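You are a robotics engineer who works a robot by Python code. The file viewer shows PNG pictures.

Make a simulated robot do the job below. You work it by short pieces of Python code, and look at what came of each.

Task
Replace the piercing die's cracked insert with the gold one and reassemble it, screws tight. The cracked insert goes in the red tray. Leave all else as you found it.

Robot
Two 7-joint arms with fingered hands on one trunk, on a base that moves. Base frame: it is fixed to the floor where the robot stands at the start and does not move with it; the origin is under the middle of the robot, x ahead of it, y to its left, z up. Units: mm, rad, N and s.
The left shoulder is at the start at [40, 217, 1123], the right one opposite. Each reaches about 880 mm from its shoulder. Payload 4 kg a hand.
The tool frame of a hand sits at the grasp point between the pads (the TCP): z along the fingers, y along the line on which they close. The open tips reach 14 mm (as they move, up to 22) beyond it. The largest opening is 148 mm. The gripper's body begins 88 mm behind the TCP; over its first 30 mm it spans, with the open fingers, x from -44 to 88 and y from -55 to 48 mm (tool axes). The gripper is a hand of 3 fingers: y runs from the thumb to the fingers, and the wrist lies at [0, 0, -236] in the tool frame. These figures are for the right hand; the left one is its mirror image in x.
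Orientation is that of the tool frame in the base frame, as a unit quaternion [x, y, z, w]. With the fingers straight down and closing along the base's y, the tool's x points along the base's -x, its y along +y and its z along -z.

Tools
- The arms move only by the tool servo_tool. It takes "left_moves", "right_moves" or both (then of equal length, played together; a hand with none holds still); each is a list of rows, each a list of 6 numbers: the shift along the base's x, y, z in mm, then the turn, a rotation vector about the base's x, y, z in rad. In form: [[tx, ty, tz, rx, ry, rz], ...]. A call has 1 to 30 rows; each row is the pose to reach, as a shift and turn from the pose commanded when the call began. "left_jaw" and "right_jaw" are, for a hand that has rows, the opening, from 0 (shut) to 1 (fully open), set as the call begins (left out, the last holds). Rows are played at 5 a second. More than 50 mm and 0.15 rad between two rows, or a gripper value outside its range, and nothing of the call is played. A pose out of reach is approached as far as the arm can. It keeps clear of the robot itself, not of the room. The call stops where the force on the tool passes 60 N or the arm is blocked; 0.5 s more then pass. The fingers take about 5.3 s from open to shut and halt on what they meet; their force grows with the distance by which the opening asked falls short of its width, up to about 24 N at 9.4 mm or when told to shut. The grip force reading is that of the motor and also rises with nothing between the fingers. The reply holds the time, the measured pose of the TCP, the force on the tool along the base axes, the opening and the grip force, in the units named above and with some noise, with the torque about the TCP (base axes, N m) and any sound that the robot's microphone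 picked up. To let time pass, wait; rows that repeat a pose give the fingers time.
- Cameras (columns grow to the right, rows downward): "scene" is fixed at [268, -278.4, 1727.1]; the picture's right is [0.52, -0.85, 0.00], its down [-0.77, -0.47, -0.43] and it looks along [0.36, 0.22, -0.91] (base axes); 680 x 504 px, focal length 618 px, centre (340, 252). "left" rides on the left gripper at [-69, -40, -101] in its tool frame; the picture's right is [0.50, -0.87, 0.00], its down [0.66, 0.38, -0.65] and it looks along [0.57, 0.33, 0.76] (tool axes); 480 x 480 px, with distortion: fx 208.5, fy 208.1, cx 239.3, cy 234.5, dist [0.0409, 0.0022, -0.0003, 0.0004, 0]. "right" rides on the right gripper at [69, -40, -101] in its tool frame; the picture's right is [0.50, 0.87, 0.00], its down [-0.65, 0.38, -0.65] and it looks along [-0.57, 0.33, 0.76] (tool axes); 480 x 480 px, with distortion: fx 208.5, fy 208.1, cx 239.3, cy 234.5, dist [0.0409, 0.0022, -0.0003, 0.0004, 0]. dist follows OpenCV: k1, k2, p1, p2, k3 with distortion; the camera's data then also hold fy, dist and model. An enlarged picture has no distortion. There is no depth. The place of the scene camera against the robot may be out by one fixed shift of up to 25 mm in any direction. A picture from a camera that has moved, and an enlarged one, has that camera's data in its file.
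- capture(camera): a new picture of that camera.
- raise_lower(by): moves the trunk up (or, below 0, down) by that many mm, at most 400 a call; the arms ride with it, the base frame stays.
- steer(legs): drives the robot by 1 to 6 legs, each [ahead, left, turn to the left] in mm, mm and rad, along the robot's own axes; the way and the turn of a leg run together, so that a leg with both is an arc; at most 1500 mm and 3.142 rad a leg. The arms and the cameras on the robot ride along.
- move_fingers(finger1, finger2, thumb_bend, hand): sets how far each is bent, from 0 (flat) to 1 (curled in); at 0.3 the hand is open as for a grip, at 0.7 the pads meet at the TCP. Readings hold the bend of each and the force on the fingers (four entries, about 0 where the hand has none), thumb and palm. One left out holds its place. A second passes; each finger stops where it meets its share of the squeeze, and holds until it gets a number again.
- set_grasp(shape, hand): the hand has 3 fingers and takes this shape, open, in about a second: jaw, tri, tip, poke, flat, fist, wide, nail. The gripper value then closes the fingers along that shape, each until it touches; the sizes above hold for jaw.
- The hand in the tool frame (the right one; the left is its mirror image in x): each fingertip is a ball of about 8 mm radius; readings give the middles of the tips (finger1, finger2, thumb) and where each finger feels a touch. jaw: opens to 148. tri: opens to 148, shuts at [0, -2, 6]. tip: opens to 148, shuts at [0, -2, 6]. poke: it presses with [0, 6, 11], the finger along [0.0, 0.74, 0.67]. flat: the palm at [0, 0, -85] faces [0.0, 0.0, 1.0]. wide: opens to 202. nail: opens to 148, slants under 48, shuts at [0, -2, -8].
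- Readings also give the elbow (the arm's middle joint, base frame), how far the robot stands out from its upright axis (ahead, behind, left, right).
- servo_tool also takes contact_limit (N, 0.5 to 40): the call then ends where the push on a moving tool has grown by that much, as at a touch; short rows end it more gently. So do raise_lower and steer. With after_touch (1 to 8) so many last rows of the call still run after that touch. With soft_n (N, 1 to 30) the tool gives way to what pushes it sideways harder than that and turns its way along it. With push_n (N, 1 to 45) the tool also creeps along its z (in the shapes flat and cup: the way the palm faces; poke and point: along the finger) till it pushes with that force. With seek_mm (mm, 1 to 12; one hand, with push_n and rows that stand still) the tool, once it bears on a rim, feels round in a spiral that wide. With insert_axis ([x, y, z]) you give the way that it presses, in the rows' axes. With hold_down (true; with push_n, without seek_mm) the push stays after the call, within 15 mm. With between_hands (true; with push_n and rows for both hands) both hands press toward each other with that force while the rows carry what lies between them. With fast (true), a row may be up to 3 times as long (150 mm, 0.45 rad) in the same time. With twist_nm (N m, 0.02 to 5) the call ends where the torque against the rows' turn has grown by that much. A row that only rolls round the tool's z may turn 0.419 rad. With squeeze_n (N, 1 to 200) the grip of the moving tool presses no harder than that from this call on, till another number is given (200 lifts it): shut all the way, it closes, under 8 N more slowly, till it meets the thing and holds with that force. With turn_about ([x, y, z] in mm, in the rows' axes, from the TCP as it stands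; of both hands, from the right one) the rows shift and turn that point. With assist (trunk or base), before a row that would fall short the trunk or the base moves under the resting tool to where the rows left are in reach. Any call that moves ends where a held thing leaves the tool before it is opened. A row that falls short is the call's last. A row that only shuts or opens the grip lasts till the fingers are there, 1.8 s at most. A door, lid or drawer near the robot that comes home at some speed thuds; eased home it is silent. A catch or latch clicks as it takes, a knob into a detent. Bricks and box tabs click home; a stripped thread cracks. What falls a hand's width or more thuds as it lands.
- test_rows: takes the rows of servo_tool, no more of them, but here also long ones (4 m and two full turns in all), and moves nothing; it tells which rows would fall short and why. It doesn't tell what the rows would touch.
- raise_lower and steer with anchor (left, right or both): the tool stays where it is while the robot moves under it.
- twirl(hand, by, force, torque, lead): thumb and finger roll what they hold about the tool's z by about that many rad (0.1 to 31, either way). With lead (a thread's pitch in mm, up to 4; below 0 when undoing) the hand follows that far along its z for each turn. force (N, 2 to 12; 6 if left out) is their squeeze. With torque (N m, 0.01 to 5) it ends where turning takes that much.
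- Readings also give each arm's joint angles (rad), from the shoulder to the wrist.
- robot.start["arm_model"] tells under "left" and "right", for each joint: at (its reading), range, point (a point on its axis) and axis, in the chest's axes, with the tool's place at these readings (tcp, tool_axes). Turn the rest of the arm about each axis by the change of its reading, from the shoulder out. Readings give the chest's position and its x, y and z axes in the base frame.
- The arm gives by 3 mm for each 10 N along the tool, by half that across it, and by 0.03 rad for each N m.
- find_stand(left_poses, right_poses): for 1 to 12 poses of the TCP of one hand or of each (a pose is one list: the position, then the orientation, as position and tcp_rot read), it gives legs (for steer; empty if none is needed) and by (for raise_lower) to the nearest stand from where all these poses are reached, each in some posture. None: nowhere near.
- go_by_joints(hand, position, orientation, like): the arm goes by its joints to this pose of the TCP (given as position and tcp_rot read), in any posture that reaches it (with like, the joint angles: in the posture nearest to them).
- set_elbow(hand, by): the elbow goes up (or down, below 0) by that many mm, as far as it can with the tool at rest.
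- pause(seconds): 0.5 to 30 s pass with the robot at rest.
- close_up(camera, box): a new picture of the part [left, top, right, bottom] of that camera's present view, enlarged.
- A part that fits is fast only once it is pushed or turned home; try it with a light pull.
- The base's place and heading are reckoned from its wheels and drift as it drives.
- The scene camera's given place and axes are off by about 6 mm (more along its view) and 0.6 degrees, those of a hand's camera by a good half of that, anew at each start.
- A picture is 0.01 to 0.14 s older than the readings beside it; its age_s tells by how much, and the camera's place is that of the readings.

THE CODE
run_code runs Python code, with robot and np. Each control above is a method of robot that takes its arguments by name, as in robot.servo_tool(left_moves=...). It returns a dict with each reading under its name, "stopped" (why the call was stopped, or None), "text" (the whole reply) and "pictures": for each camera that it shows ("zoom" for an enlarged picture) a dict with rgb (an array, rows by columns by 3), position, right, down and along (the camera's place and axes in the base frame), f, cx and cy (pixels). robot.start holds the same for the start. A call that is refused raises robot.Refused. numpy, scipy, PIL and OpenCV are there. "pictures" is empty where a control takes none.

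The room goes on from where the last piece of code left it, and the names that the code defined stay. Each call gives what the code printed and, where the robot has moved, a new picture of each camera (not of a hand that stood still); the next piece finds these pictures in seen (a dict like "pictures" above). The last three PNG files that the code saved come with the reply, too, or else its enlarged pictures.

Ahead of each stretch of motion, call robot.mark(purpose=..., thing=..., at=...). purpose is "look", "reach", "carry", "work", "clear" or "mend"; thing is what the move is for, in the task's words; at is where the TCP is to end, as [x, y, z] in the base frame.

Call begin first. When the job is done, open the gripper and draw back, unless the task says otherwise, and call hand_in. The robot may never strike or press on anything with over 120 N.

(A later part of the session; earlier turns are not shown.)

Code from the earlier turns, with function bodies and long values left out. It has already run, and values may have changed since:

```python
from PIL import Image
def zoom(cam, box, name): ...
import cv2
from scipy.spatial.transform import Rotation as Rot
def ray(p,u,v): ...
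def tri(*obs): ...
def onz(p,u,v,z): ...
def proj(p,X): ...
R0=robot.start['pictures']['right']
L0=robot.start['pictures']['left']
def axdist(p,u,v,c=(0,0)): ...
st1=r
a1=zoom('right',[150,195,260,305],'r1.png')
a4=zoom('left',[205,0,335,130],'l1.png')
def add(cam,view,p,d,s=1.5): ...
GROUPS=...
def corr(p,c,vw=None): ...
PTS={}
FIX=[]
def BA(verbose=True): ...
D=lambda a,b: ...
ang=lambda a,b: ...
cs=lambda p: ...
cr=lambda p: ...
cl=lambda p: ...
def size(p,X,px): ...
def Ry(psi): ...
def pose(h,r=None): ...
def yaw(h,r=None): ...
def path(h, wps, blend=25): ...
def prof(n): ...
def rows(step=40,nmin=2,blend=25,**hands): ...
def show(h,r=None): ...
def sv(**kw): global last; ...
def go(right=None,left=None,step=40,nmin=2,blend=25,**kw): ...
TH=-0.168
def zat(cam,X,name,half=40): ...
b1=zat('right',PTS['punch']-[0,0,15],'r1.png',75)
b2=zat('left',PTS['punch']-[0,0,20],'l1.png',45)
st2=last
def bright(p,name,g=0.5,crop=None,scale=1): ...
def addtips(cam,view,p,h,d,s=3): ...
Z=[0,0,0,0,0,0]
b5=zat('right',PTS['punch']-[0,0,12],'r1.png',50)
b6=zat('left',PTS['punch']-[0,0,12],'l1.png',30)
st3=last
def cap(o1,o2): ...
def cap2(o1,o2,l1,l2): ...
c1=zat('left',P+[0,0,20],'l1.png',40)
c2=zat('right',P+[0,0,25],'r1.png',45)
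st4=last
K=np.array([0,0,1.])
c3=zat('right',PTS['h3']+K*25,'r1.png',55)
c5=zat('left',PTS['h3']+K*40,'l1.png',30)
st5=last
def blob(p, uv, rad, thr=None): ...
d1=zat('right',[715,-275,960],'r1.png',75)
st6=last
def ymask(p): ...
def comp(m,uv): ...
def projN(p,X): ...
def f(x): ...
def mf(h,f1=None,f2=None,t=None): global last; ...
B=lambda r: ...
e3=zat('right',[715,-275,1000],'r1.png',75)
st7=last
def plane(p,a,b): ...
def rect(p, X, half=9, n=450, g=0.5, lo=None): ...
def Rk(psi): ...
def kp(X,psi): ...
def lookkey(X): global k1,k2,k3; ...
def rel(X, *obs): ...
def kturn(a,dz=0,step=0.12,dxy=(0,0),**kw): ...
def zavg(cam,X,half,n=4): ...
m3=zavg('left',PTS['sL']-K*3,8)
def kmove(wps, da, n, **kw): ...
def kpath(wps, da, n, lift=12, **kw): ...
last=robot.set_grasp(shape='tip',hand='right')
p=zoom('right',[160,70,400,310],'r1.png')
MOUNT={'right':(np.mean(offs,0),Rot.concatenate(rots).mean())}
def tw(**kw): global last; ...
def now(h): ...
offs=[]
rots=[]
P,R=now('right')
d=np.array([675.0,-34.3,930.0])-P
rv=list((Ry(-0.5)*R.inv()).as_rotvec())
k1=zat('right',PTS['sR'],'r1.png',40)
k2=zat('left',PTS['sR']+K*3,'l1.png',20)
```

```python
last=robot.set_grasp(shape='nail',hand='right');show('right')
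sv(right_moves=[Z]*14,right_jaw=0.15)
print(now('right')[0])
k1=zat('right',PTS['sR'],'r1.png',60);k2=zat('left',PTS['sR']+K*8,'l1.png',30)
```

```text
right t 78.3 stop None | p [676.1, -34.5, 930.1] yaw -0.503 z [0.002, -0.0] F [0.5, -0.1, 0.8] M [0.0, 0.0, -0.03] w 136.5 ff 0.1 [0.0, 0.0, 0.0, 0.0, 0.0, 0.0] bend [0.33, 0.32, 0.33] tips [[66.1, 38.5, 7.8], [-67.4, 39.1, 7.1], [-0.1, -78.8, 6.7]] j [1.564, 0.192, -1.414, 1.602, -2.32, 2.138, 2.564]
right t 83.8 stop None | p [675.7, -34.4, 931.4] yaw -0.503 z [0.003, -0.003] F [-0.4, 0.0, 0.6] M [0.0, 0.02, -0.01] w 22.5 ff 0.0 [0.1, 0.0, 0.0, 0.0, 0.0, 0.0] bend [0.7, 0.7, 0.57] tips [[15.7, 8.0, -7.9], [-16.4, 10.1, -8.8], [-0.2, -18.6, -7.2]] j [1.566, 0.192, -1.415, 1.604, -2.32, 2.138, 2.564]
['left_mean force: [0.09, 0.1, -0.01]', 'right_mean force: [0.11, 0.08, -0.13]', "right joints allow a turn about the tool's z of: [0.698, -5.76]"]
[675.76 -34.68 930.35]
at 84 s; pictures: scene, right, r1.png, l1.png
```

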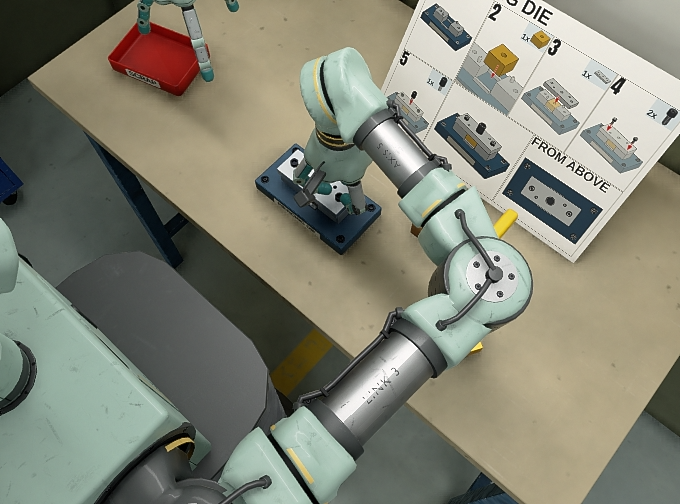

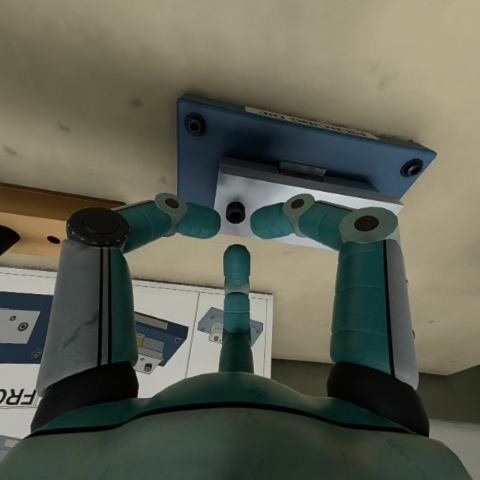

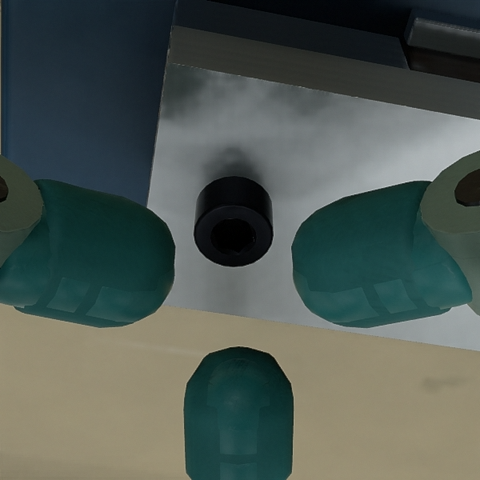

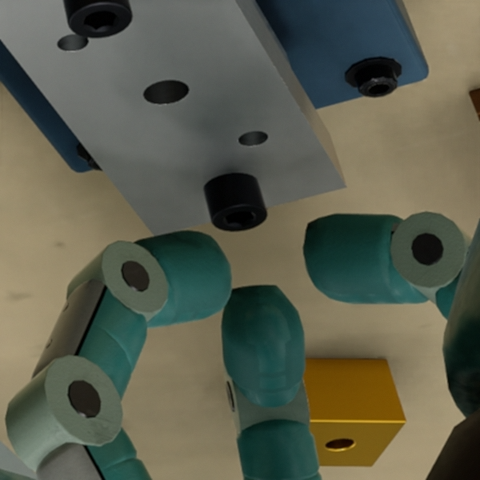

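```python
P,R=now('right');d=np.array([675.2,-34.6,0])-P
sv(right_moves=[[d[0],d[1],z-P[2],0,0,0] for z in (925,920,916.5,915,913.5,912,910.5)],contact_limit=2)
print(now('right')[0])
sv(right_moves=[Z]*2,right_jaw=0,squeeze_n=5)
print(now('right')[0])
k1=zat('right',PTS['sR'],'r1.png',40);k2=zat('left',PTS['sR']+K*3,'l1.png',20)
```

```text
right t 85.5 stop None | p [675.0, -35.0, 912.3] yaw -0.503 z [0.003, -0.003] F [-0.5, 0.1, 2.7] M [-0.02, -0.02, 0.0] w 22.5 ff 0.1 [0.6, 1.3, 0.1, 0.0, 0.1, 0.1] bend [0.7, 0.7, 0.57] tips [[16.3, 9.9, -8.8], [-16.4, 10.1, -8.8], [-0.2, -18.6, -7.2]] j [1.529, 0.195, -1.424, 1.614, -2.339, 2.114, 2.581]
['right_touch: [[15.9, 8.5, -0.8], [-15.2, 7.9, -0.2], -]', "right joints allow a turn about the tool's z of: [0.698, -5.76]"]
[675.38 -33.02 913.98]
right t 86.8 stop None | p [675.1, -34.7, 912.2] yaw -0.503 z [0.003, -0.003] F [-0.4, -0.2, 2.6] M [0.02, 0.0, -0.01] w 9.9 ff 4.5 [4.3, 4.2, 0.0, 0.0, 4.8, 0.1] bend [0.73, 0.73, 0.6] tips [[10.0, 5.1, -8.4], [-11.0, 4.2, -9.1], [-0.3, -12.9, -9.0]] j [1.529, 0.194, -1.426, 1.613, -2.339, 2.114, 2.581]
['left_mean force: [0.02, -0.13, 0.03]', 'right_mean force: [-0.09, -0.27, 2.55]', 'right_touch: [[6.0, 2.0, -6.4], [-4.8, 4.1, -8.0], [-1.0, -7.6, -6.9]]', "right joints allow a turn about the tool's z of: [0.698, -5.76]"]
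[675.54 -32.82 913.85]
at 87 s; pictures: scene, right, r1.png, l1.png
```

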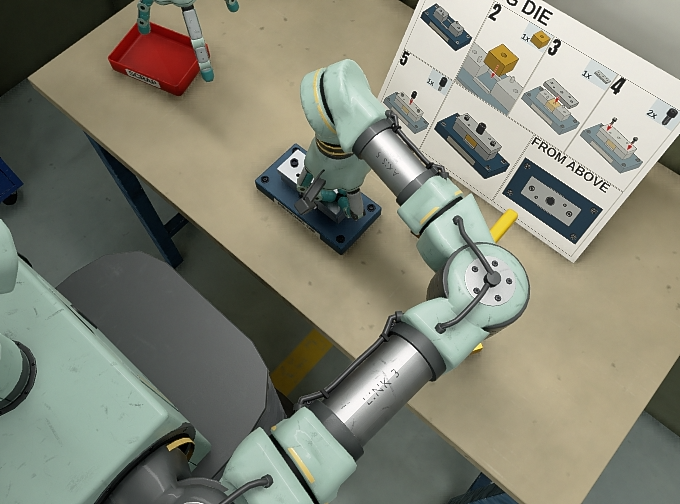

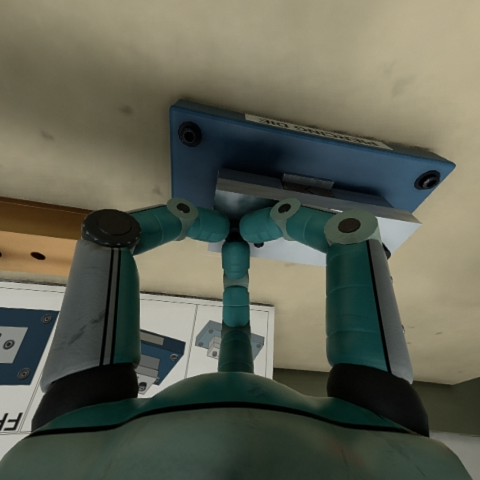

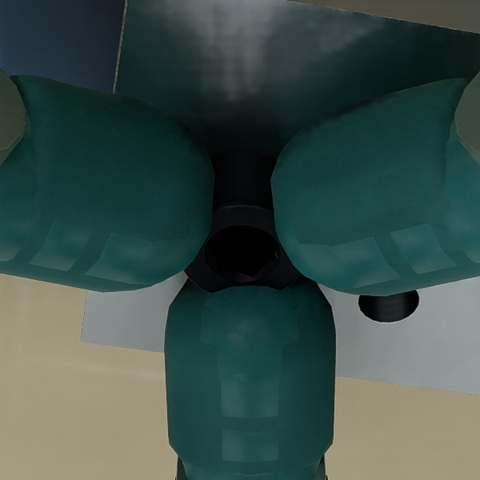

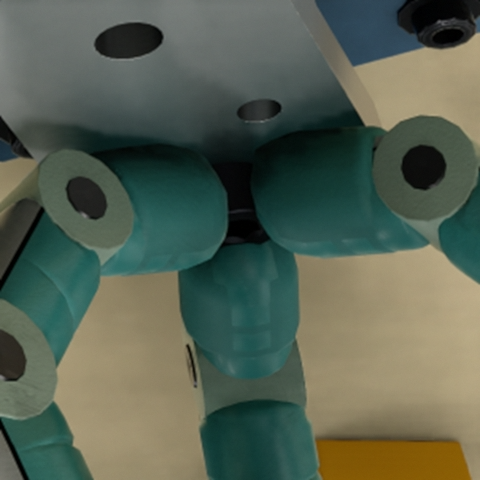

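```python
def mid(h='right'):
    P,R=now(h);P2,R2=pose(h);return (P+P2)/2,Rot.concatenate([R,R2]).mean()
def roll(a,dz=0,dxy=(0,0),pre=0,z0=0,step=0.41,**kw):
    n=2
    while np.diff(np.r_[0,prof2(n)]).max()*abs(a)>step:n+=1
    return sv(right_moves=[Z]*pre+[[dxy[0]*f,dxy[1]*f,z0+dz*f,0,0,a*f] for f in prof2(n)],**kw)
def prof2(n):
    w=np.ones(n);w[0]=w[-1]=.55;return np.cumsum(w)/w.sum()
robot.mark(purpose="work", thing="unscrew the right screw", at=[675,-35,921])
roll(5.2,dz=0.6,z0=0.6,twist_nm=0.25)
print(mid()[0],last['right_elbow'])
k1=zat('right',PTS['sR'],'r1.png',40);k2=zat('left',PTS['sR']+K*3,'l1.png',20)
```

```text
right t 90.3 stop None | p [674.7, -35.8, 912.5] yaw -1.585 z [0.003, -0.003] F [-0.8, -1.4, 2.4] M [0.06, 0.01, -0.02] w 10.2 ff 4.8 [4.3, 4.9, 0.0, 0.0, 5.0, 0.0] bend [0.73, 0.73, 0.61] tips [[10.0, 5.1, -8.4], [-10.6, 6.1, -9.4], [-0.3, -12.9, -9.0]] j [1.861, 0.164, -1.897, 1.609, -1.744, 1.538, -2.395]
['right_touch: [[4.3, 2.8, -5.8], [-4.3, 4.2, -8.5], [-2.0, -7.2, -7.3]]', "right joints allow a turn about the tool's z of: [5.934, -0.524]"]
[675.05 -34.91 913.01] [541.8, -275.1, 1218.6]
at 90 s; pictures: scene, right, r1.png, l1.png
```

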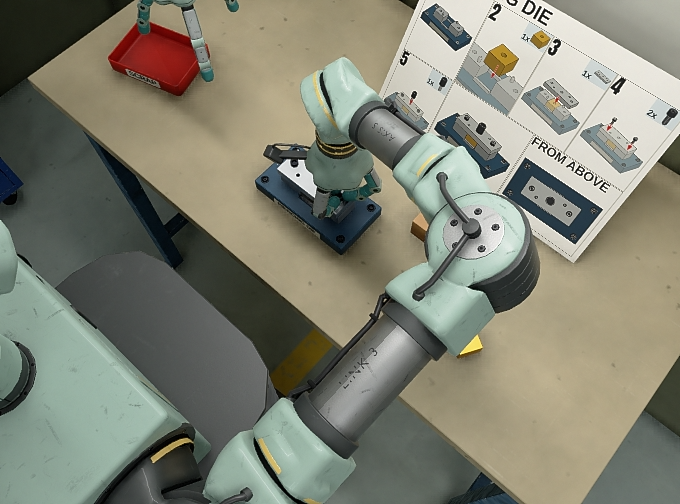

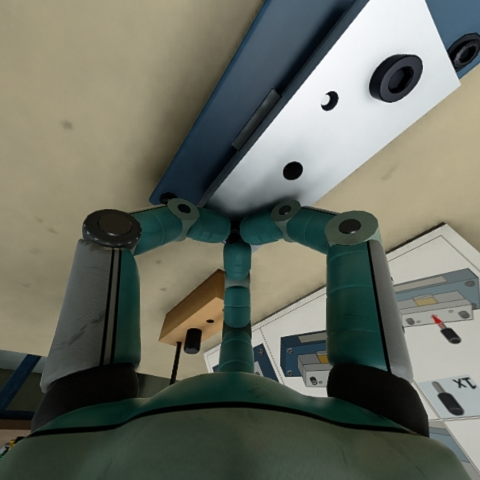

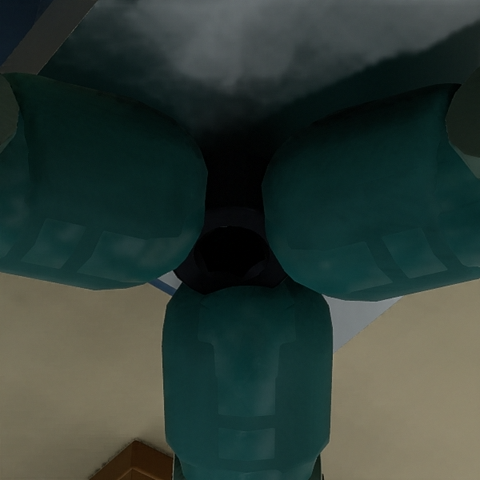

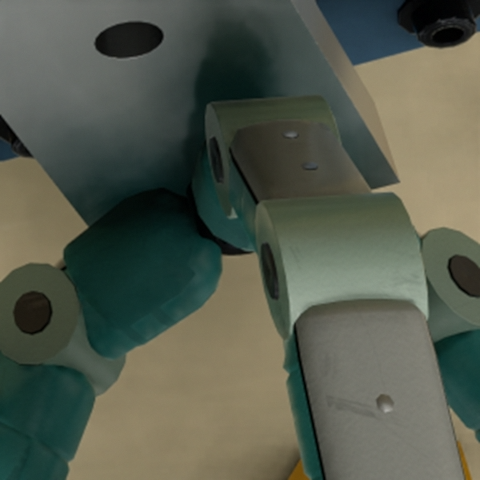

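```python
n1=zoom('right',[265,25,445,205],'r2.png')
roll(-5.2,dz=0.3,pre=1,right_jaw=0.14)
print(mid()[0],last['right_elbow'])
k2=zat('left',PTS['sR']+K*3,'l1.png',20);bright(k2,'l1.png',.6)
print([proj(cl(k2),PTS['sR']+K*z) for z in (0,5)],proj(cl(k2),PTS['dR']))
```

```text
right t 94.4 stop None | p [674.8, -35.6, 912.0] yaw -0.503 z [0.005, 0.003] F [-0.7, 0.4, 0.5] M [0.0, -0.01, 0.03] w 20.9 ff 0.0 [0.1, 0.1, 0.0, 0.0, 0.1, 0.0] bend [0.7, 0.7, 0.58] tips [[15.0, 8.6, -8.4], [-15.0, 8.9, -7.9], [0.0, -17.7, -8.4]] j [1.543, 0.199, -1.443, 1.616, -2.307, 2.082, 2.601]
["right joints allow a turn about the tool's z of: [0.698, -5.76]"]
[674.54 -35.3  912.78] [547.2, -287.6, 1117.5]
[array([231.03, 220.82]), array([239.19, 251.26])] [252.84 103.74]
at 94 s; pictures: scene, right, r2.png, l1.png
```

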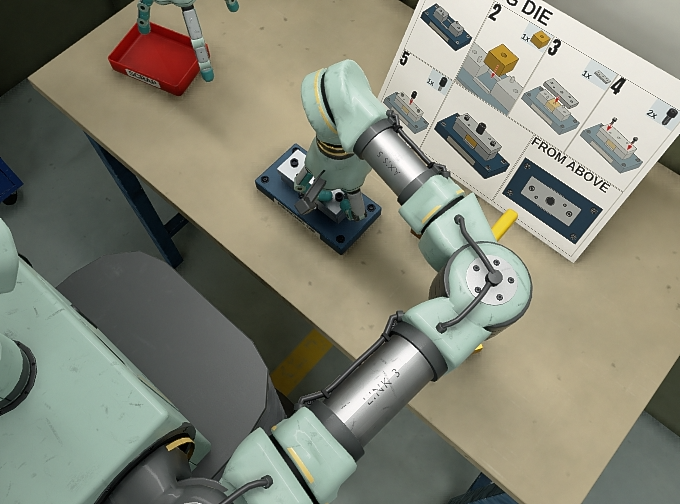

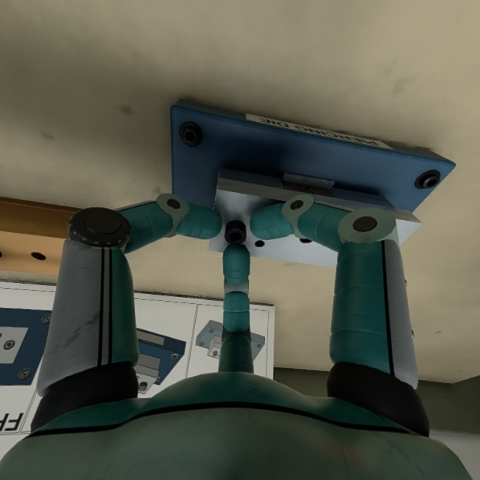

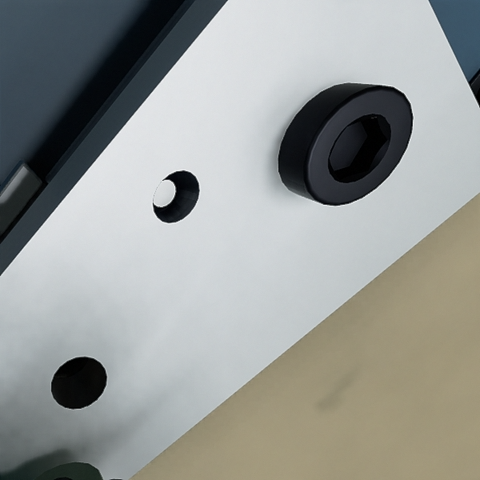

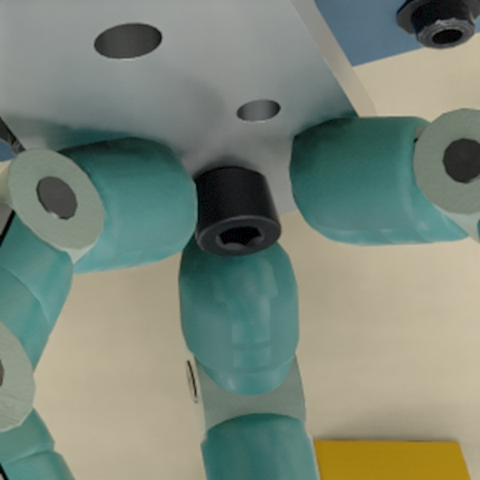

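```python
import io,contextlib
def quiet(f,*a,**k):
    with contextlib.redirect_stdout(io.StringIO()): r=f(*a,**k)
    return r
def brief(tag,h='right'):
    r=last;ex=[l for l in r['text'].split('\n') if l.split(':')[0] not in robot.start and not any(s in l for s in('mean force','_touch','joints allow'))]
    print(tag,'t',r['time'],'p',mid(h)[0].round(1),'yaw %.2f'%yaw(h),'F',r.get(h+'_mean force',r[h+'_force']),'M',r[h+'_moment'],'w',r[h+'_gripper_width'],r[h+'_finger forces'],'touch',r.get(h+'_touch'),r['stopped'],ex or '')
def close(sq=5,n=2): quiet(sv,right_moves=[Z]*n,right_jaw=0,squeeze_n=sq);brief('close')
def out_stroke(pull=0,a=5.2):
    n=14;rw=[[0,0,1.25*a/6.283*f,0,0,a*f] for f in prof2(n)]
    if pull:
        rw[-2][2]+=pull*.4;rw[-1][2]+=pull;rw+=[rw[-1]]*2
    quiet(sv,right_moves=rw,twist_nm=0.25);brief('turn')
def back(dz=0,a=-5.2,dxy=(0,0)): quiet(roll,a,dz=dz,dxy=dxy,pre=1,right_jaw=0.14);brief('back')
close();out_stroke();back(-.5,dxy=(.3,.4))
close();out_stroke();back(-.7)
k2=zat('left',PTS['sR']+K*3,'l1.png',20);bright(k2,'l1.png',.6)
close(6);out_stroke(pull=2.5)
k2=zat('left',PTS['sR']+K*3,'l2.png',20);bright(k2,'l2.png',.6)
```

```text
close t 95.6 p [674.8 -34.9 912.7] yaw -0.50 F [-0.13, 0.1, 0.73] M [0.0, 0.02, -0.03] w 10.7 [2.5, 2.3, 0.0, 0.0, 2.7, 0.0] touch [[5.7, 2.0, -7.3], [-4.3, 3.9, -8.3], [-1.0, -8.4, -8.4]] None 
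turn t 98.9 p [675.1 -34.9 913.6] yaw -1.58 F [-1.8, -0.6, 0.5] M [-0.01, -0.04, -0.05] w 10.7 [2.7, 4.0, 0.1, 0.1, 3.9, 0.1] touch [[4.5, 1.7, -7.2], [-4.8, 3.9, -7.6], [-0.6, -6.4, -7.4]] None 
back t 103.1 p [675.3 -33.8 912.9] yaw -0.51 F [0.1, 0.5, -0.6] M [0.02, 0.02, 0.01] w 20.9 [0.1, 0.0, 0.0, 0.1, 0.0, 0.0] touch None None 
close t 104.3 p [675.  -34.6 912.8] yaw -0.51 F [-0.95, -0.27, 0.38] M [0.01, 0.0, -0.03] w 9.1 [3.2, 2.3, 0.0, 0.1, 4.1, 0.0] touch [[4.3, 2.7, -6.3], [-4.7, 4.3, -8.4], [-1.5, -6.5, -6.8]] None 
turn t 107.6 p [675.4 -35.2 914.2] yaw -1.58 F [-1.8, 0.4, 1.0] M [0.02, 0.02, -0.02] w 9.0 [4.3, 3.7, 0.0, 0.0, 6.3, 0.0] touch [[6.1, 1.6, -5.7], [-4.7, 3.9, -8.1], [-1.4, -6.5, -7.0]] None 
back t 112.0 p [675.  -34.2 913.5] yaw -0.51 F [-0.6, 0.3, -0.1] M [0.01, 0.02, -0.02] w 21.2 [0.1, 0.1, 0.0, 0.0, 0.0, 0.0] touch None None 
close t 113.3 p [674.6 -33.9 913.6] yaw -0.51 F [-0.29, 0.07, 0.39] M [0.0, -0.02, 0.01] w 10.2 [3.7, 3.2, 0.1, 0.1, 3.3, 0.0] touch [[4.6, 3.4, -7.6], [-4.0, 4.0, -8.3], [-0.7, -6.2, -8.9]] None 
turn t 116.6 p [675.1 -34.6 916.7] yaw -1.58 F [-2.14, -0.78, -1.72] M [0.0, 0.04, -0.02] w 9.2 [3.5, 4.6, 0.0, 0.1, 5.0, 0.0] touch [[5.2, 2.8, -4.8], [-6.0, 3.8, -9.0], [-0.3, -6.4, -5.8]] None
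at 117 s; pictures: scene, right, l1.png, l2.png
```

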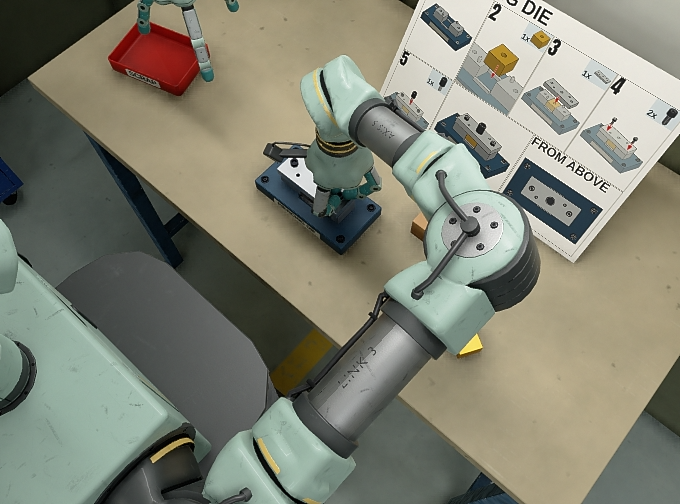

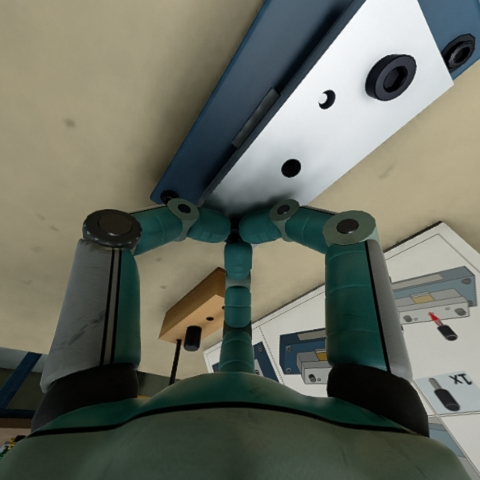

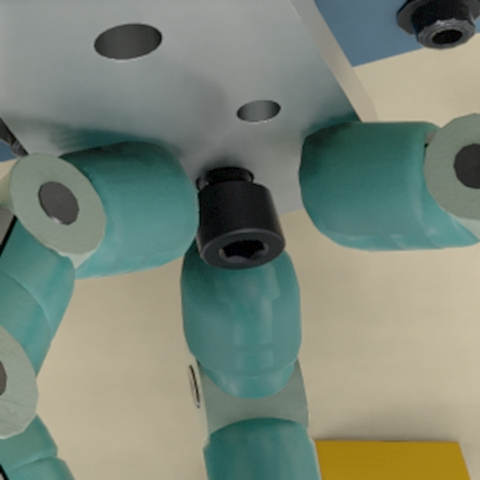

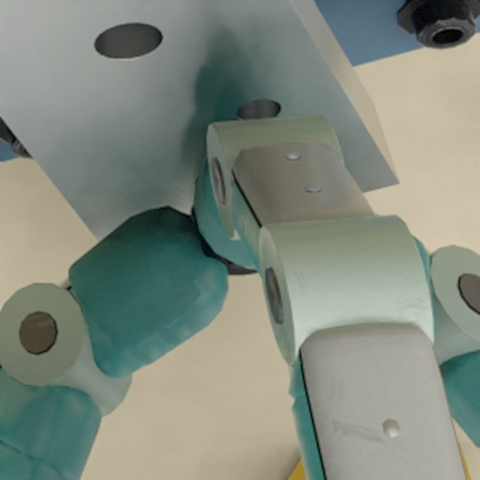

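```python
def out_stroke(pull=0,a=5.2,ex=-.7):
    n=14;rw=[[ex*f,0,1.25*a/6.283*f,0,0,a*f] for f in prof2(n)]
    if pull:
        rw[-2][2]+=pull*.4;rw[-1][2]+=pull;rw+=[rw[-1]]*2
    quiet(sv,right_moves=rw,twist_nm=0.25);brief('turn')
def strip(ps,name,sz=320):
    Image.fromarray(np.hstack([cv2.resize((255*(p['rgb']/255.)**.6).astype(np.uint8),(sz,sz)) for p in ps])).save(name)
pp=[];pq=[]
for i in range(2):
    back(-2.6,dxy=(0.7*(i>0),0));pp.append(zat('left',PTS['sR']+K*3,'l1.png',20))
    close(6);out_stroke(pull=2.5);pq.append(zat('left',PTS['sR']+K*3,'l2.png',20))
    if last['right_mean force'][2]>-0.9 or last['stopped']: break
strip(pp,'l1.png',480);strip(pq,'l2.png',480)
```

```text
back t 120.8 p [675.9 -34.4 914.3] yaw -0.51 F [0.2, 0.0, -0.2] M [-0.01, -0.02, -0.01] w 21.3 [0.0, 0.1, 0.1, 0.0, 0.0, 0.1] touch None None 
close t 122.1 p [675.8 -33.4 914.7] yaw -0.50 F [-0.64, 0.27, 0.26] M [-0.01, 0.02, -0.03] w 9.8 [3.9, 2.9, 0.0, 0.0, 3.1, 0.0] touch [[4.7, 2.4, -7.8], [-4.5, 3.1, -7.8], [-0.7, -8.0, -8.0]] None 
turn t 125.8 p [675.3 -34.6 919.1] yaw -1.59 F [0.67, -1.18, -0.33] M [0.02, 0.02, -0.01] w 9.5 [3.3, 5.2, 0.0, 0.0, 1.9, 0.0] touch [[5.4, 2.3, -2.9], [-4.1, 1.8, -4.0], [-0.1, -7.1, -7.9]] None
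at 126 s; pictures: scene, l1.png, l2.png
```

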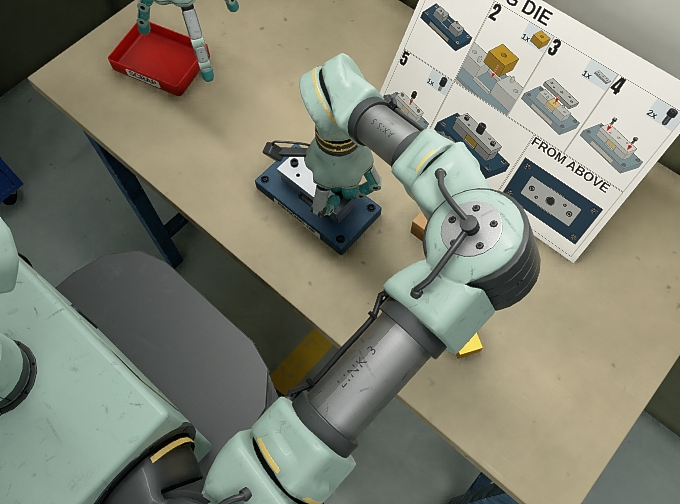

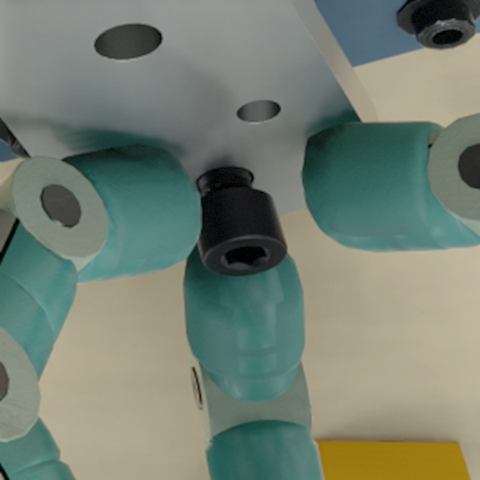

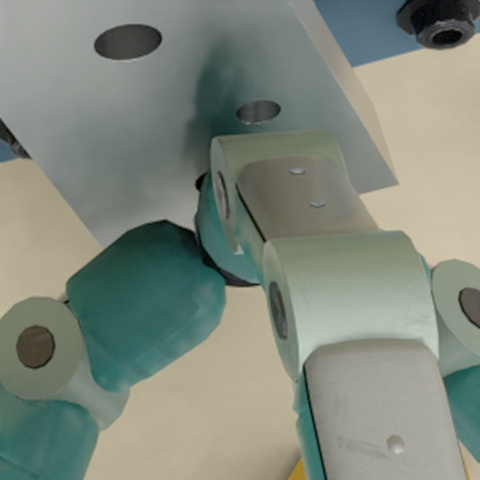

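```python
show('right')
m1=zavg('right',PTS['sR']+K*4,35);Image.fromarray((np.clip(m1['rgb']/110,0,1)**.55*255).astype(np.uint8)).save('r1.png')
m2=zavg('scene',PTS['sR']+K*4,20);Image.fromarray((np.clip(m2['rgb']/200,0,1)**.55*255).astype(np.uint8)).save('s1.png')
print([proj(cr(m1),PTS['sR']+K*z) for z in (-8,0,5,8)])
```

```text
right t 125.8 stop None | p [675.3, -35.0, 918.6] yaw -1.588 z [-0.001, -0.004] F [-0.1, 0.1, -0.6] M [0.02, 0.02, -0.01] w 9.5 ff 4.4 [3.3, 5.2, 0.0, 0.0, 1.9, 0.0] bend [0.73, 0.73, 0.6] tips [[9.4, 6.7, -7.8], [-10.4, 7.0, -7.6], [-0.1, -14.4, -8.7]] j [1.88, 0.161, -1.906, 1.609, -1.723, 1.536, -2.398]
[array([241.23, 157.74]), array([240.42, 211.6 ]), array([239.87, 247.86]), array([239.53, 270.67])]
at 126 s; pictures: r1.png, s1.png
```

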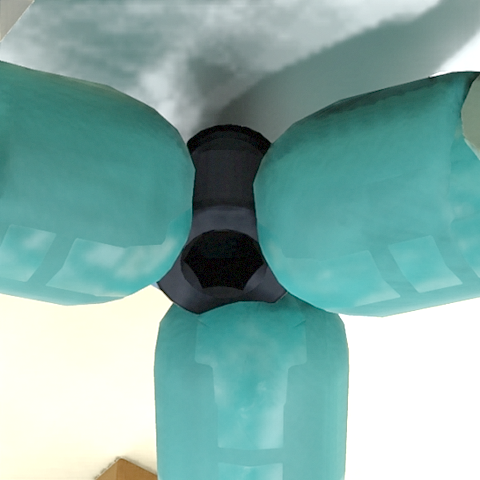

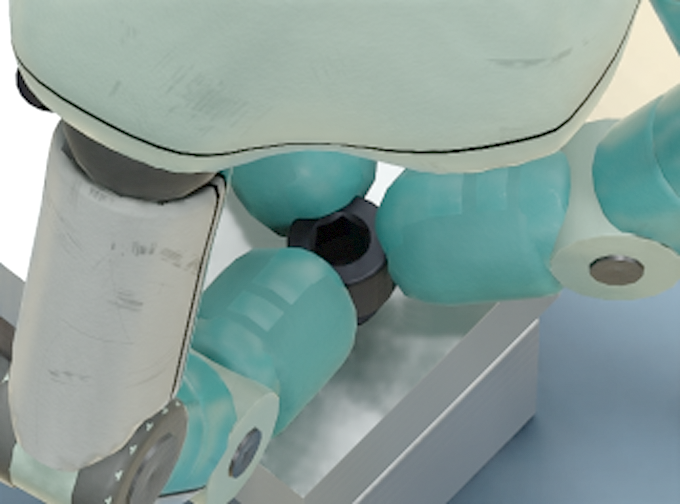

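```python
robot.mark(purpose="carry", thing="right screw", at=[728,-198,890])
quiet(sv,right_moves=[[0,-.4,z,0,0,0] for z in (2,5,9,14,19,24)],contact_limit=2.5,squeeze_n=7);brief('lift');show('right')
def look3(X,hr=35,hl=25,hs=25,left=True):
    global m1,m2,m3
    m1=zavg('right',X,hr,2);Image.fromarray((np.clip(m1['rgb']/170,0,1)**.55*255).astype(np.uint8)).save('r1.png')
    if left:
        m2=zavg('left',X,hl,2);Image.fromarray((np.clip(m2['rgb']/220,0,1)**.6*255).astype(np.uint8)).save('l1.png')
    m3=zavg('scene',X,hs,2);Image.fromarray((np.clip(m3['rgb']/230,0,1)**.6*255).astype(np.uint8)).save('s1.png')
look3(PTS['sR']+K*12)
```

```text
lift t 127.5 p [674.9 -33.5 942.7] yaw -1.59 F [-0.5, 0.0, 0.4] M [0.0, 0.01, 0.01] w 9.6 [2.9, 5.4, 0.1, 0.0, 4.0, 0.1] touch [[4.4, 1.6, -7.4], [-5.1, 1.9, -4.2], [-0.1, -7.8, -6.9]] None 
right t 127.5 stop None | p [674.9, -34.0, 942.7] yaw -1.589 z [0.001, -0.007] F [-0.5, 0.0, 0.4] M [0.0, 0.01, 0.01] w 9.6 ff 5.3 [2.9, 5.4, 0.1, 0.0, 4.0, 0.1] bend [0.73, 0.73, 0.6] tips [[8.9, 6.3, -9.2], [-9.4, 5.8, -9.8], [0.1, -13.5, -8.2]] j [1.922, 0.162, -1.89, 1.6, -1.695, 1.573, -2.428]
at 127 s; pictures: scene, right, r1.png, l1.png, s1.png
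```

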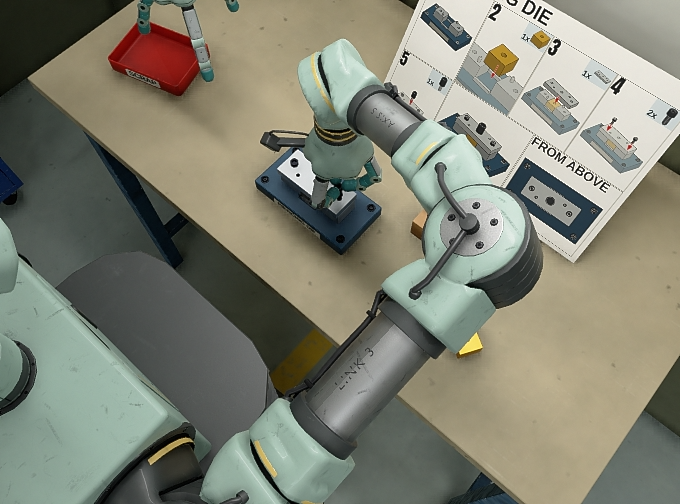

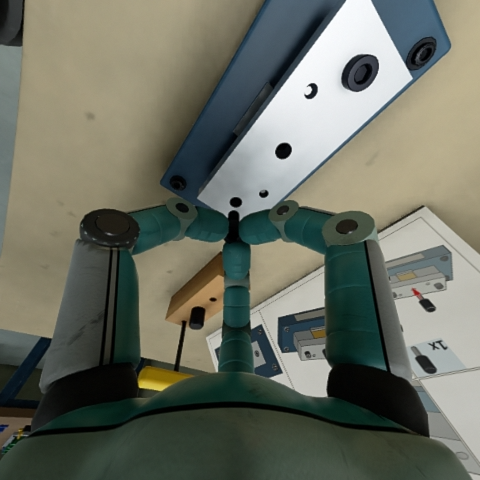

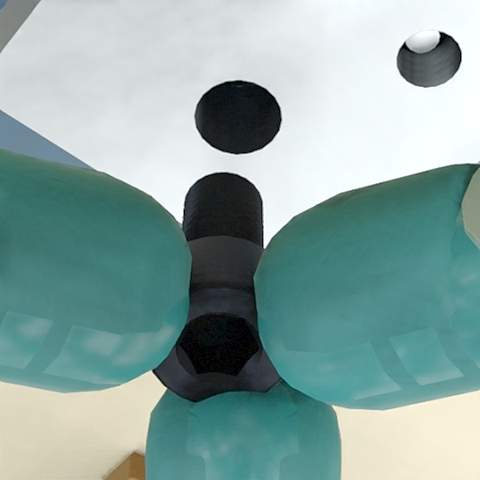

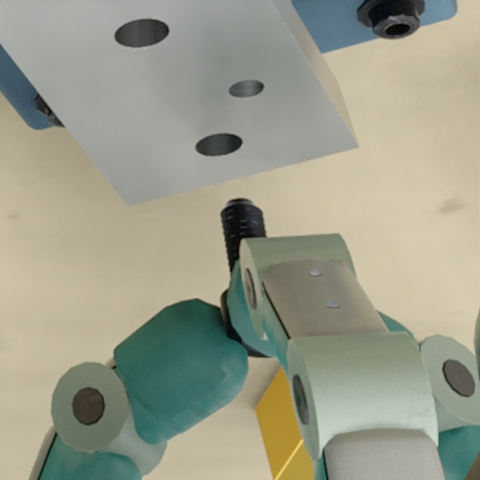

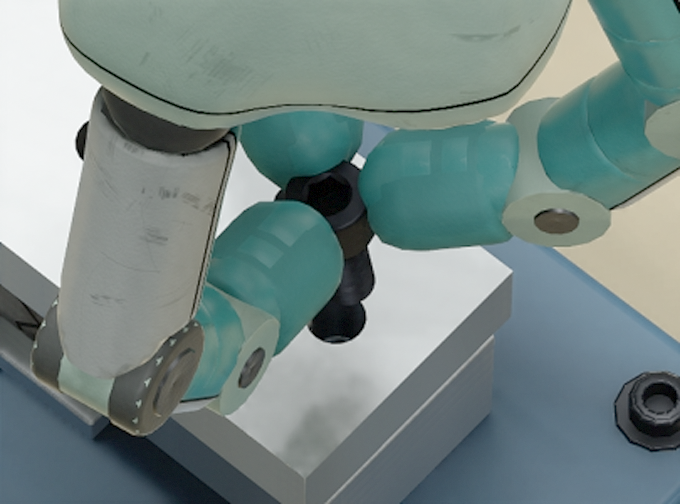

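```python
HR=PTS['sR']-K*8.3
dt=rel(HR,(cr(m1),(238,117),(223,205)),(cl(m2),(219,144.5),(241,210)),(cs(m3),(337,318),(348,280)))
dh=rel(HR,(cr(m1),(238,117),(219,351)),(cs(m3),(337,318),(329,194)))
P,R=mid();stip=R.inv().apply(HR+dt-P);stop=R.inv().apply(HR+dh-P);sax=(stip-stop)/np.linalg.norm(stip-stop)
print(stip,stop,sax.round(3).tolist(),np.linalg.norm(stip-stop),'hole',size(cr(m1),HR,87),'shank',size(cr(m1),HR+dt,79))
n2=zoom('right',[250,0,440,190],'r2.png')
add('right','R8',m1,{'hR':(238,117),'dR':(429,58)},3)
add('left','L8',m2,{'hR':(219,144.5),'dR':(246,88.5),'ph':(142,33),'pfr':(358,146),'pnr':(128,204)},2)
add('scene','S',m3,{'hR':(337,318)},3)
GROUPS[3]+=['ph','hR']
add('right','R7',n1,{'ph':(79,383),'dL':(176,196.5)},1.5)
print([(n,proj(cr(n2),PTS[n])) for n in('ph','dL','pfl')])
```

```text
rel [-0.15 -2.27 13.23] res [ 1.6 -1.2 -0.3  2.6  1.2  1.6]
rel [-1.57  0.23 38.78] res [-0.5 -0.5  0.6 -1. ]
[-3.46  0.06 18.45] [-1.15 -1.39 -7.13] [-0.09, 0.056, 0.994] 25.719737297282926 hole 9.390004994250344 shank 8.047141795247619
[('ph', array([ 89.1 , 375.91])), ('dL', array([157.12, 228.09])), ('pfl', array([404.96, 204.  ]))]
at 127 s; pictures: r2.png
```

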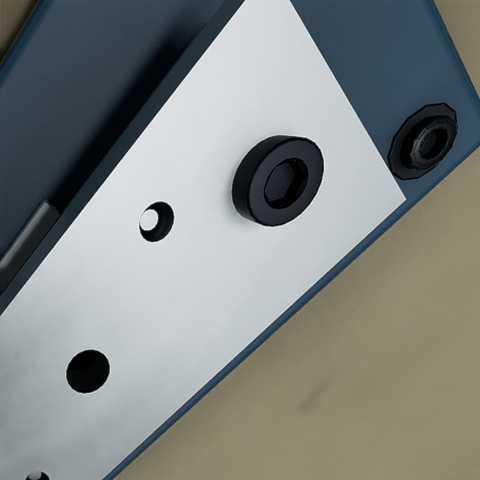

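```python
add('right','R8',n2,{'ph':(87.5,371.5),'dL':(156.5,221.5),'pfl':(406,199)})
FIX.append(('ph',np.array([683,11.6,912.5]),np.array([50,50,0.7])))
old={k:v.copy() for k,v in PTS.items()}
V=BA(False)
for n in ('ph','hR','sL','sR','h1','h2','h3','h4','gh','g1b'):print(n,PTS[n])
P,R=mid();stip=R.inv().apply(PTS['hR']+dt-P);print(stip)
from math import comb
def fly(h,wps,psi_turn,Rend=None,n=None,step=40,pre=(),**kw):
    # Bezier flight of the TCP with a roll of psi_turn about the vertical
    P,R=mid(h);C=[P+(np.array(pre[-1][:3]) if len(pre) else 0)]+[np.array(w,float) for w in wps];m=len(C)-1
    fix=np.zeros(3) if Rend is None else (Rend*(Rot.from_rotvec(K*psi_turn)*R).inv()).as_rotvec()
    n=n or 3
    while True:
        rw=[list(r) for r in pre]
        for f in prof(n):
            p=sum(comb(m,i)*f**i*(1-f)**(m-i)*C[i] for i in range(m+1))
            rv=K*psi_turn*f if Rend is None else (Rot.from_rotvec(fix*f)*Rot.from_rotvec(K*psi_turn*f)).as_rotvec()
            rw.append([float(x) for x in np.r_[p-P,rv]])
        A=np.array([Z]+rw)
        if np.linalg.norm(np.diff(A[:,:3],axis=0),axis=1).max()<=step and np.diff(np.r_[0,prof(n)]).max()*abs(psi_turn)<=(0.4 if Rend is None else 0.14):break
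        n+=1
    quiet(sv,**{h+'_moves':rw},**kw);brief('fly',h)
ps=TH+np.pi
tgt=PTS['h2']+K*8-Ry(ps).apply(stip)
fly('right',[P+[10,-30,35],tgt+[0,15,60],tgt],ps-(yaw('right')+2*np.pi))
look3(PTS['h2']+K*10,left=False)
P,R=mid();print(P+R.apply(stip)-PTS['h2'])
```

```text
rms 0.3661869873494467 []
scene [  6.32  -1.92 -12.16] [-2.    0.02  2.09] [4.73 5.25 1.77] [5.45 4.92 1.96]
left [ 1.23  0.85 -5.03] [ 0.02  1.81 -0.77] [1.   1.13 1.03] [2.74 2.98 2.48]
right [ 1.44 -2.18 -2.32] [-2.58  3.3   1.7 ] [0.51 0.53 0.64] [2.23 2.41 1.94]
L1 [0.1  0.03 0.09] [ 0.15 -0.36  0.04]
L2 [ 0.05 -0.26  0.19] [-0.5  -0.15  0.3 ]
L4 [ 0.16 -0.03  0.1 ] [-0.94 -0.01  0.71]
L8 [-0.07  0.15 -0.21] [ 1.   -0.1  -0.76]
R0 [-4.53 -0.21  0.22] [ 0.25 -0.41  0.39]
R1 [ 0.1  -0.01  0.17] [ 0.68 -0.77 -0.81]
R2 [0.17 0.05 0.11] [-0.5  -0.03 -0.19]
R3 [ 0.18 -0.75 -0.04] [-0.69 -0.16 -0.61]
R4 [-0.75  0.29 -0.08] [0.49 1.28 0.44]
R5 [-0.39  0.36 -0.13] [0.52 0.81 0.71]
R6 [ 0.06  0.26 -0.26] [ 0.57 -0.09  0.49]
R7 [ 0.01 -0.06 -0.02] [-0.04  0.01 -0.06]
R8 [ 0.31 -0.42  0.12] [-0.68 -0.46  0.09]
ph [682.88  11.77 911.75]
hR [674.76 -34.66 911.76]
sL [690.91  58.28 919.8 ]
sR [674.82 -34.66 919.76]
h1 [ 733.72 -164.96  888.28]
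h2 [ 728.01 -197.65  888.27]
h3 [ 721.75 -233.17  888.26]
h4 [ 714.49 -275.01  888.27]
gh [ 591.74 -302.78  870.22]
g1b [ 591.57 -276.32  847.72]
[-3.29 -0.21 17.77]
Traceback (most recent call last):
  File "code55", line 26, in <module>
    fly('right',[P+[10,-30,35],tgt+[0,15,60],tgt],ps-(yaw('right')+2*np.pi))
    ~~~^^^^^^^^^^^^^^^^^^^^^^^^^^^^^^^^^^^^^^^^^^^^^^^^^^^^^^^^^^^^^^^^^^^^^
  File "code55", line 23, in fly
    quiet(sv,**{h+'_moves':rw},**kw);brief('fly',h)
    ~~~~~^^^^^^^^^^^^^^^^^^^^^^^^^^^
  File "code50", line 4, in quiet
    with contextlib.redirect_stdout(io.StringIO()): r=f(*a,**k)
                                                      ~^^^^^^^^
  File "code11", line 45, in sv
    last=robot.servo_tool(**kw)
Refused: row 2 steps farther than a row can; nothing moved
at 127 s; pictures: scene
```

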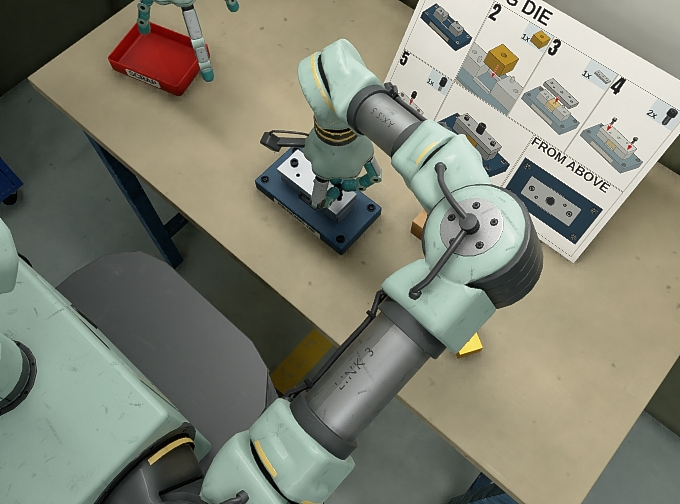

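```python
def flyrows(h,wps,psi_turn,Rend=None,n=3,step=40,pre=()):
    P,R=mid(h);C=[P+(np.array(pre[-1][:3]) if len(pre) else 0)]+[np.array(w,float) for w in wps];m=len(C)-1
    fix=np.zeros(3) if Rend is None else (Rend*(Rot.from_rotvec(K*psi_turn)*R).inv()).as_rotvec()
    while True:
        rw=[list(r) for r in pre]
        for f in prof(n):
            p=sum(comb(m,i)*f**i*(1-f)**(m-i)*C[i] for i in range(m+1))
            rw.append([float(x) for x in np.r_[p-P,(Rot.from_rotvec(fix*f)*Rot.from_rotvec(K*psi_turn*f)).as_rotvec()]])
        A=np.array([Z]+rw);Q=Rot.from_rotvec(A[:,3:])
        if np.linalg.norm(np.diff(A[:,:3],axis=0),axis=1).max()<=step and (Q[1:]*Q[:-1].inv()).magnitude().max()<=0.146:return rw
        n+=1
def fly(h,wps,psi_turn,Rend=None,n=3,step=40,pre=(),**kw):
    quiet(sv,**{h+'_moves':flyrows(h,wps,psi_turn,Rend,n,step,pre)},**kw);brief('fly',h)
fly('right',[P+[10,-30,35],tgt+[0,15,60],tgt],ps-(yaw('right')+2*np.pi),Ry(ps))
look3(PTS['h2']+K*10,left=False)
P,R=mid();print(P+R.apply(stip)-PTS['h2'])
```

```text
fly t 130.6 p [ 731.5 -200.6  914.3] yaw 2.98 F [-1.3, 0.4, 0.6] M [0.0, -0.01, 0.0] w 9.7 [3.0, 6.0, 0.0, 0.0, 4.7, 0.0] touch [[4.3, 1.2, -7.0], [-5.1, 1.1, -4.2], [0.0, -8.0, -7.0]] None 
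[ 0.4  -2.24  8.27]
at 131 s; pictures: scene, right, r1.png, s1.png
```

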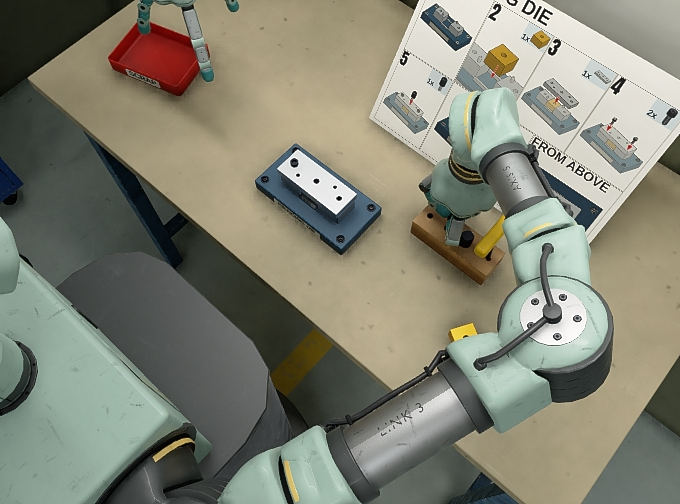

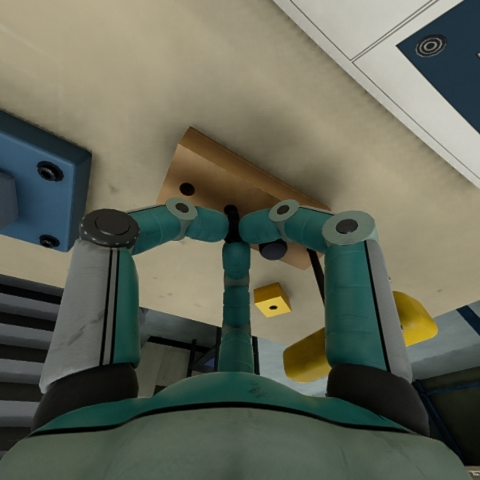

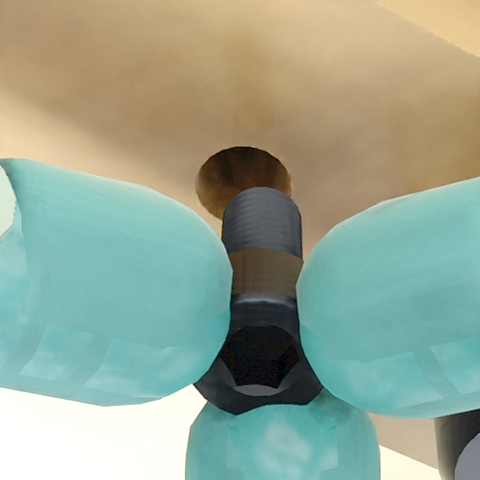

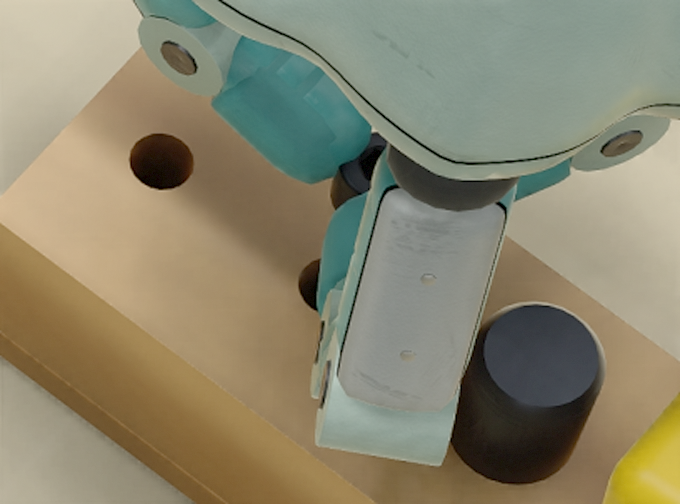

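```python
h=onz(cr(m1),243.5,186.5,PTS['h2'][2]);t=onz(cr(m1),262,220,PTS['h2'][2]+8.3);d=h-t;print(h,t,d)
n3=zoom('right',[140,115,240,215],'r2.png');n4=zoom('right',[240,270,300,330],'r3.png');m1b=m1
lean=Ry(ps).apply(sax);print(lean)
rw=[[d[0],d[1],-1.5,0,0,0],[d[0],d[1],-5.5,0,0,0],[d[0],d[1],-10,0,0,0]]+[[d[0]+lean[0]*k*1.3,d[1]+lean[1]*k*1.3,-10-k,0,0,0] for k in (5,10,14)]
quiet(sv,right_moves=rw,contact_limit=2.5);brief('in')
P,R=mid();print(P+R.apply(stip)-PTS['h2'])
m1=zat('right',PTS['h2']+K*8,'r1.png',35);bright(m1,'r1.png')
```

```text
[ 727.31 -198.04  888.27] [ 729.51 -199.49  896.57] [-2.2   1.45 -8.3 ]
[-0.1  -0.04 -0.99]
in t 132.2 p [ 727.7 -198.1  890.7] yaw 2.98 F [0.7, -0.4, 1.6] M [-0.02, -0.03, 0.03] w 10.0 [4.4, 7.0, 0.0, 0.1, 5.2, 0.0] touch [[4.5, 1.8, -4.6], [-5.9, 2.5, -4.0], [-0.1, -7.7, -6.4]] None 
[ -3.46   0.26 -15.37]
at 132 s; pictures: scene, right, r2.png, r3.png, r1.png
```

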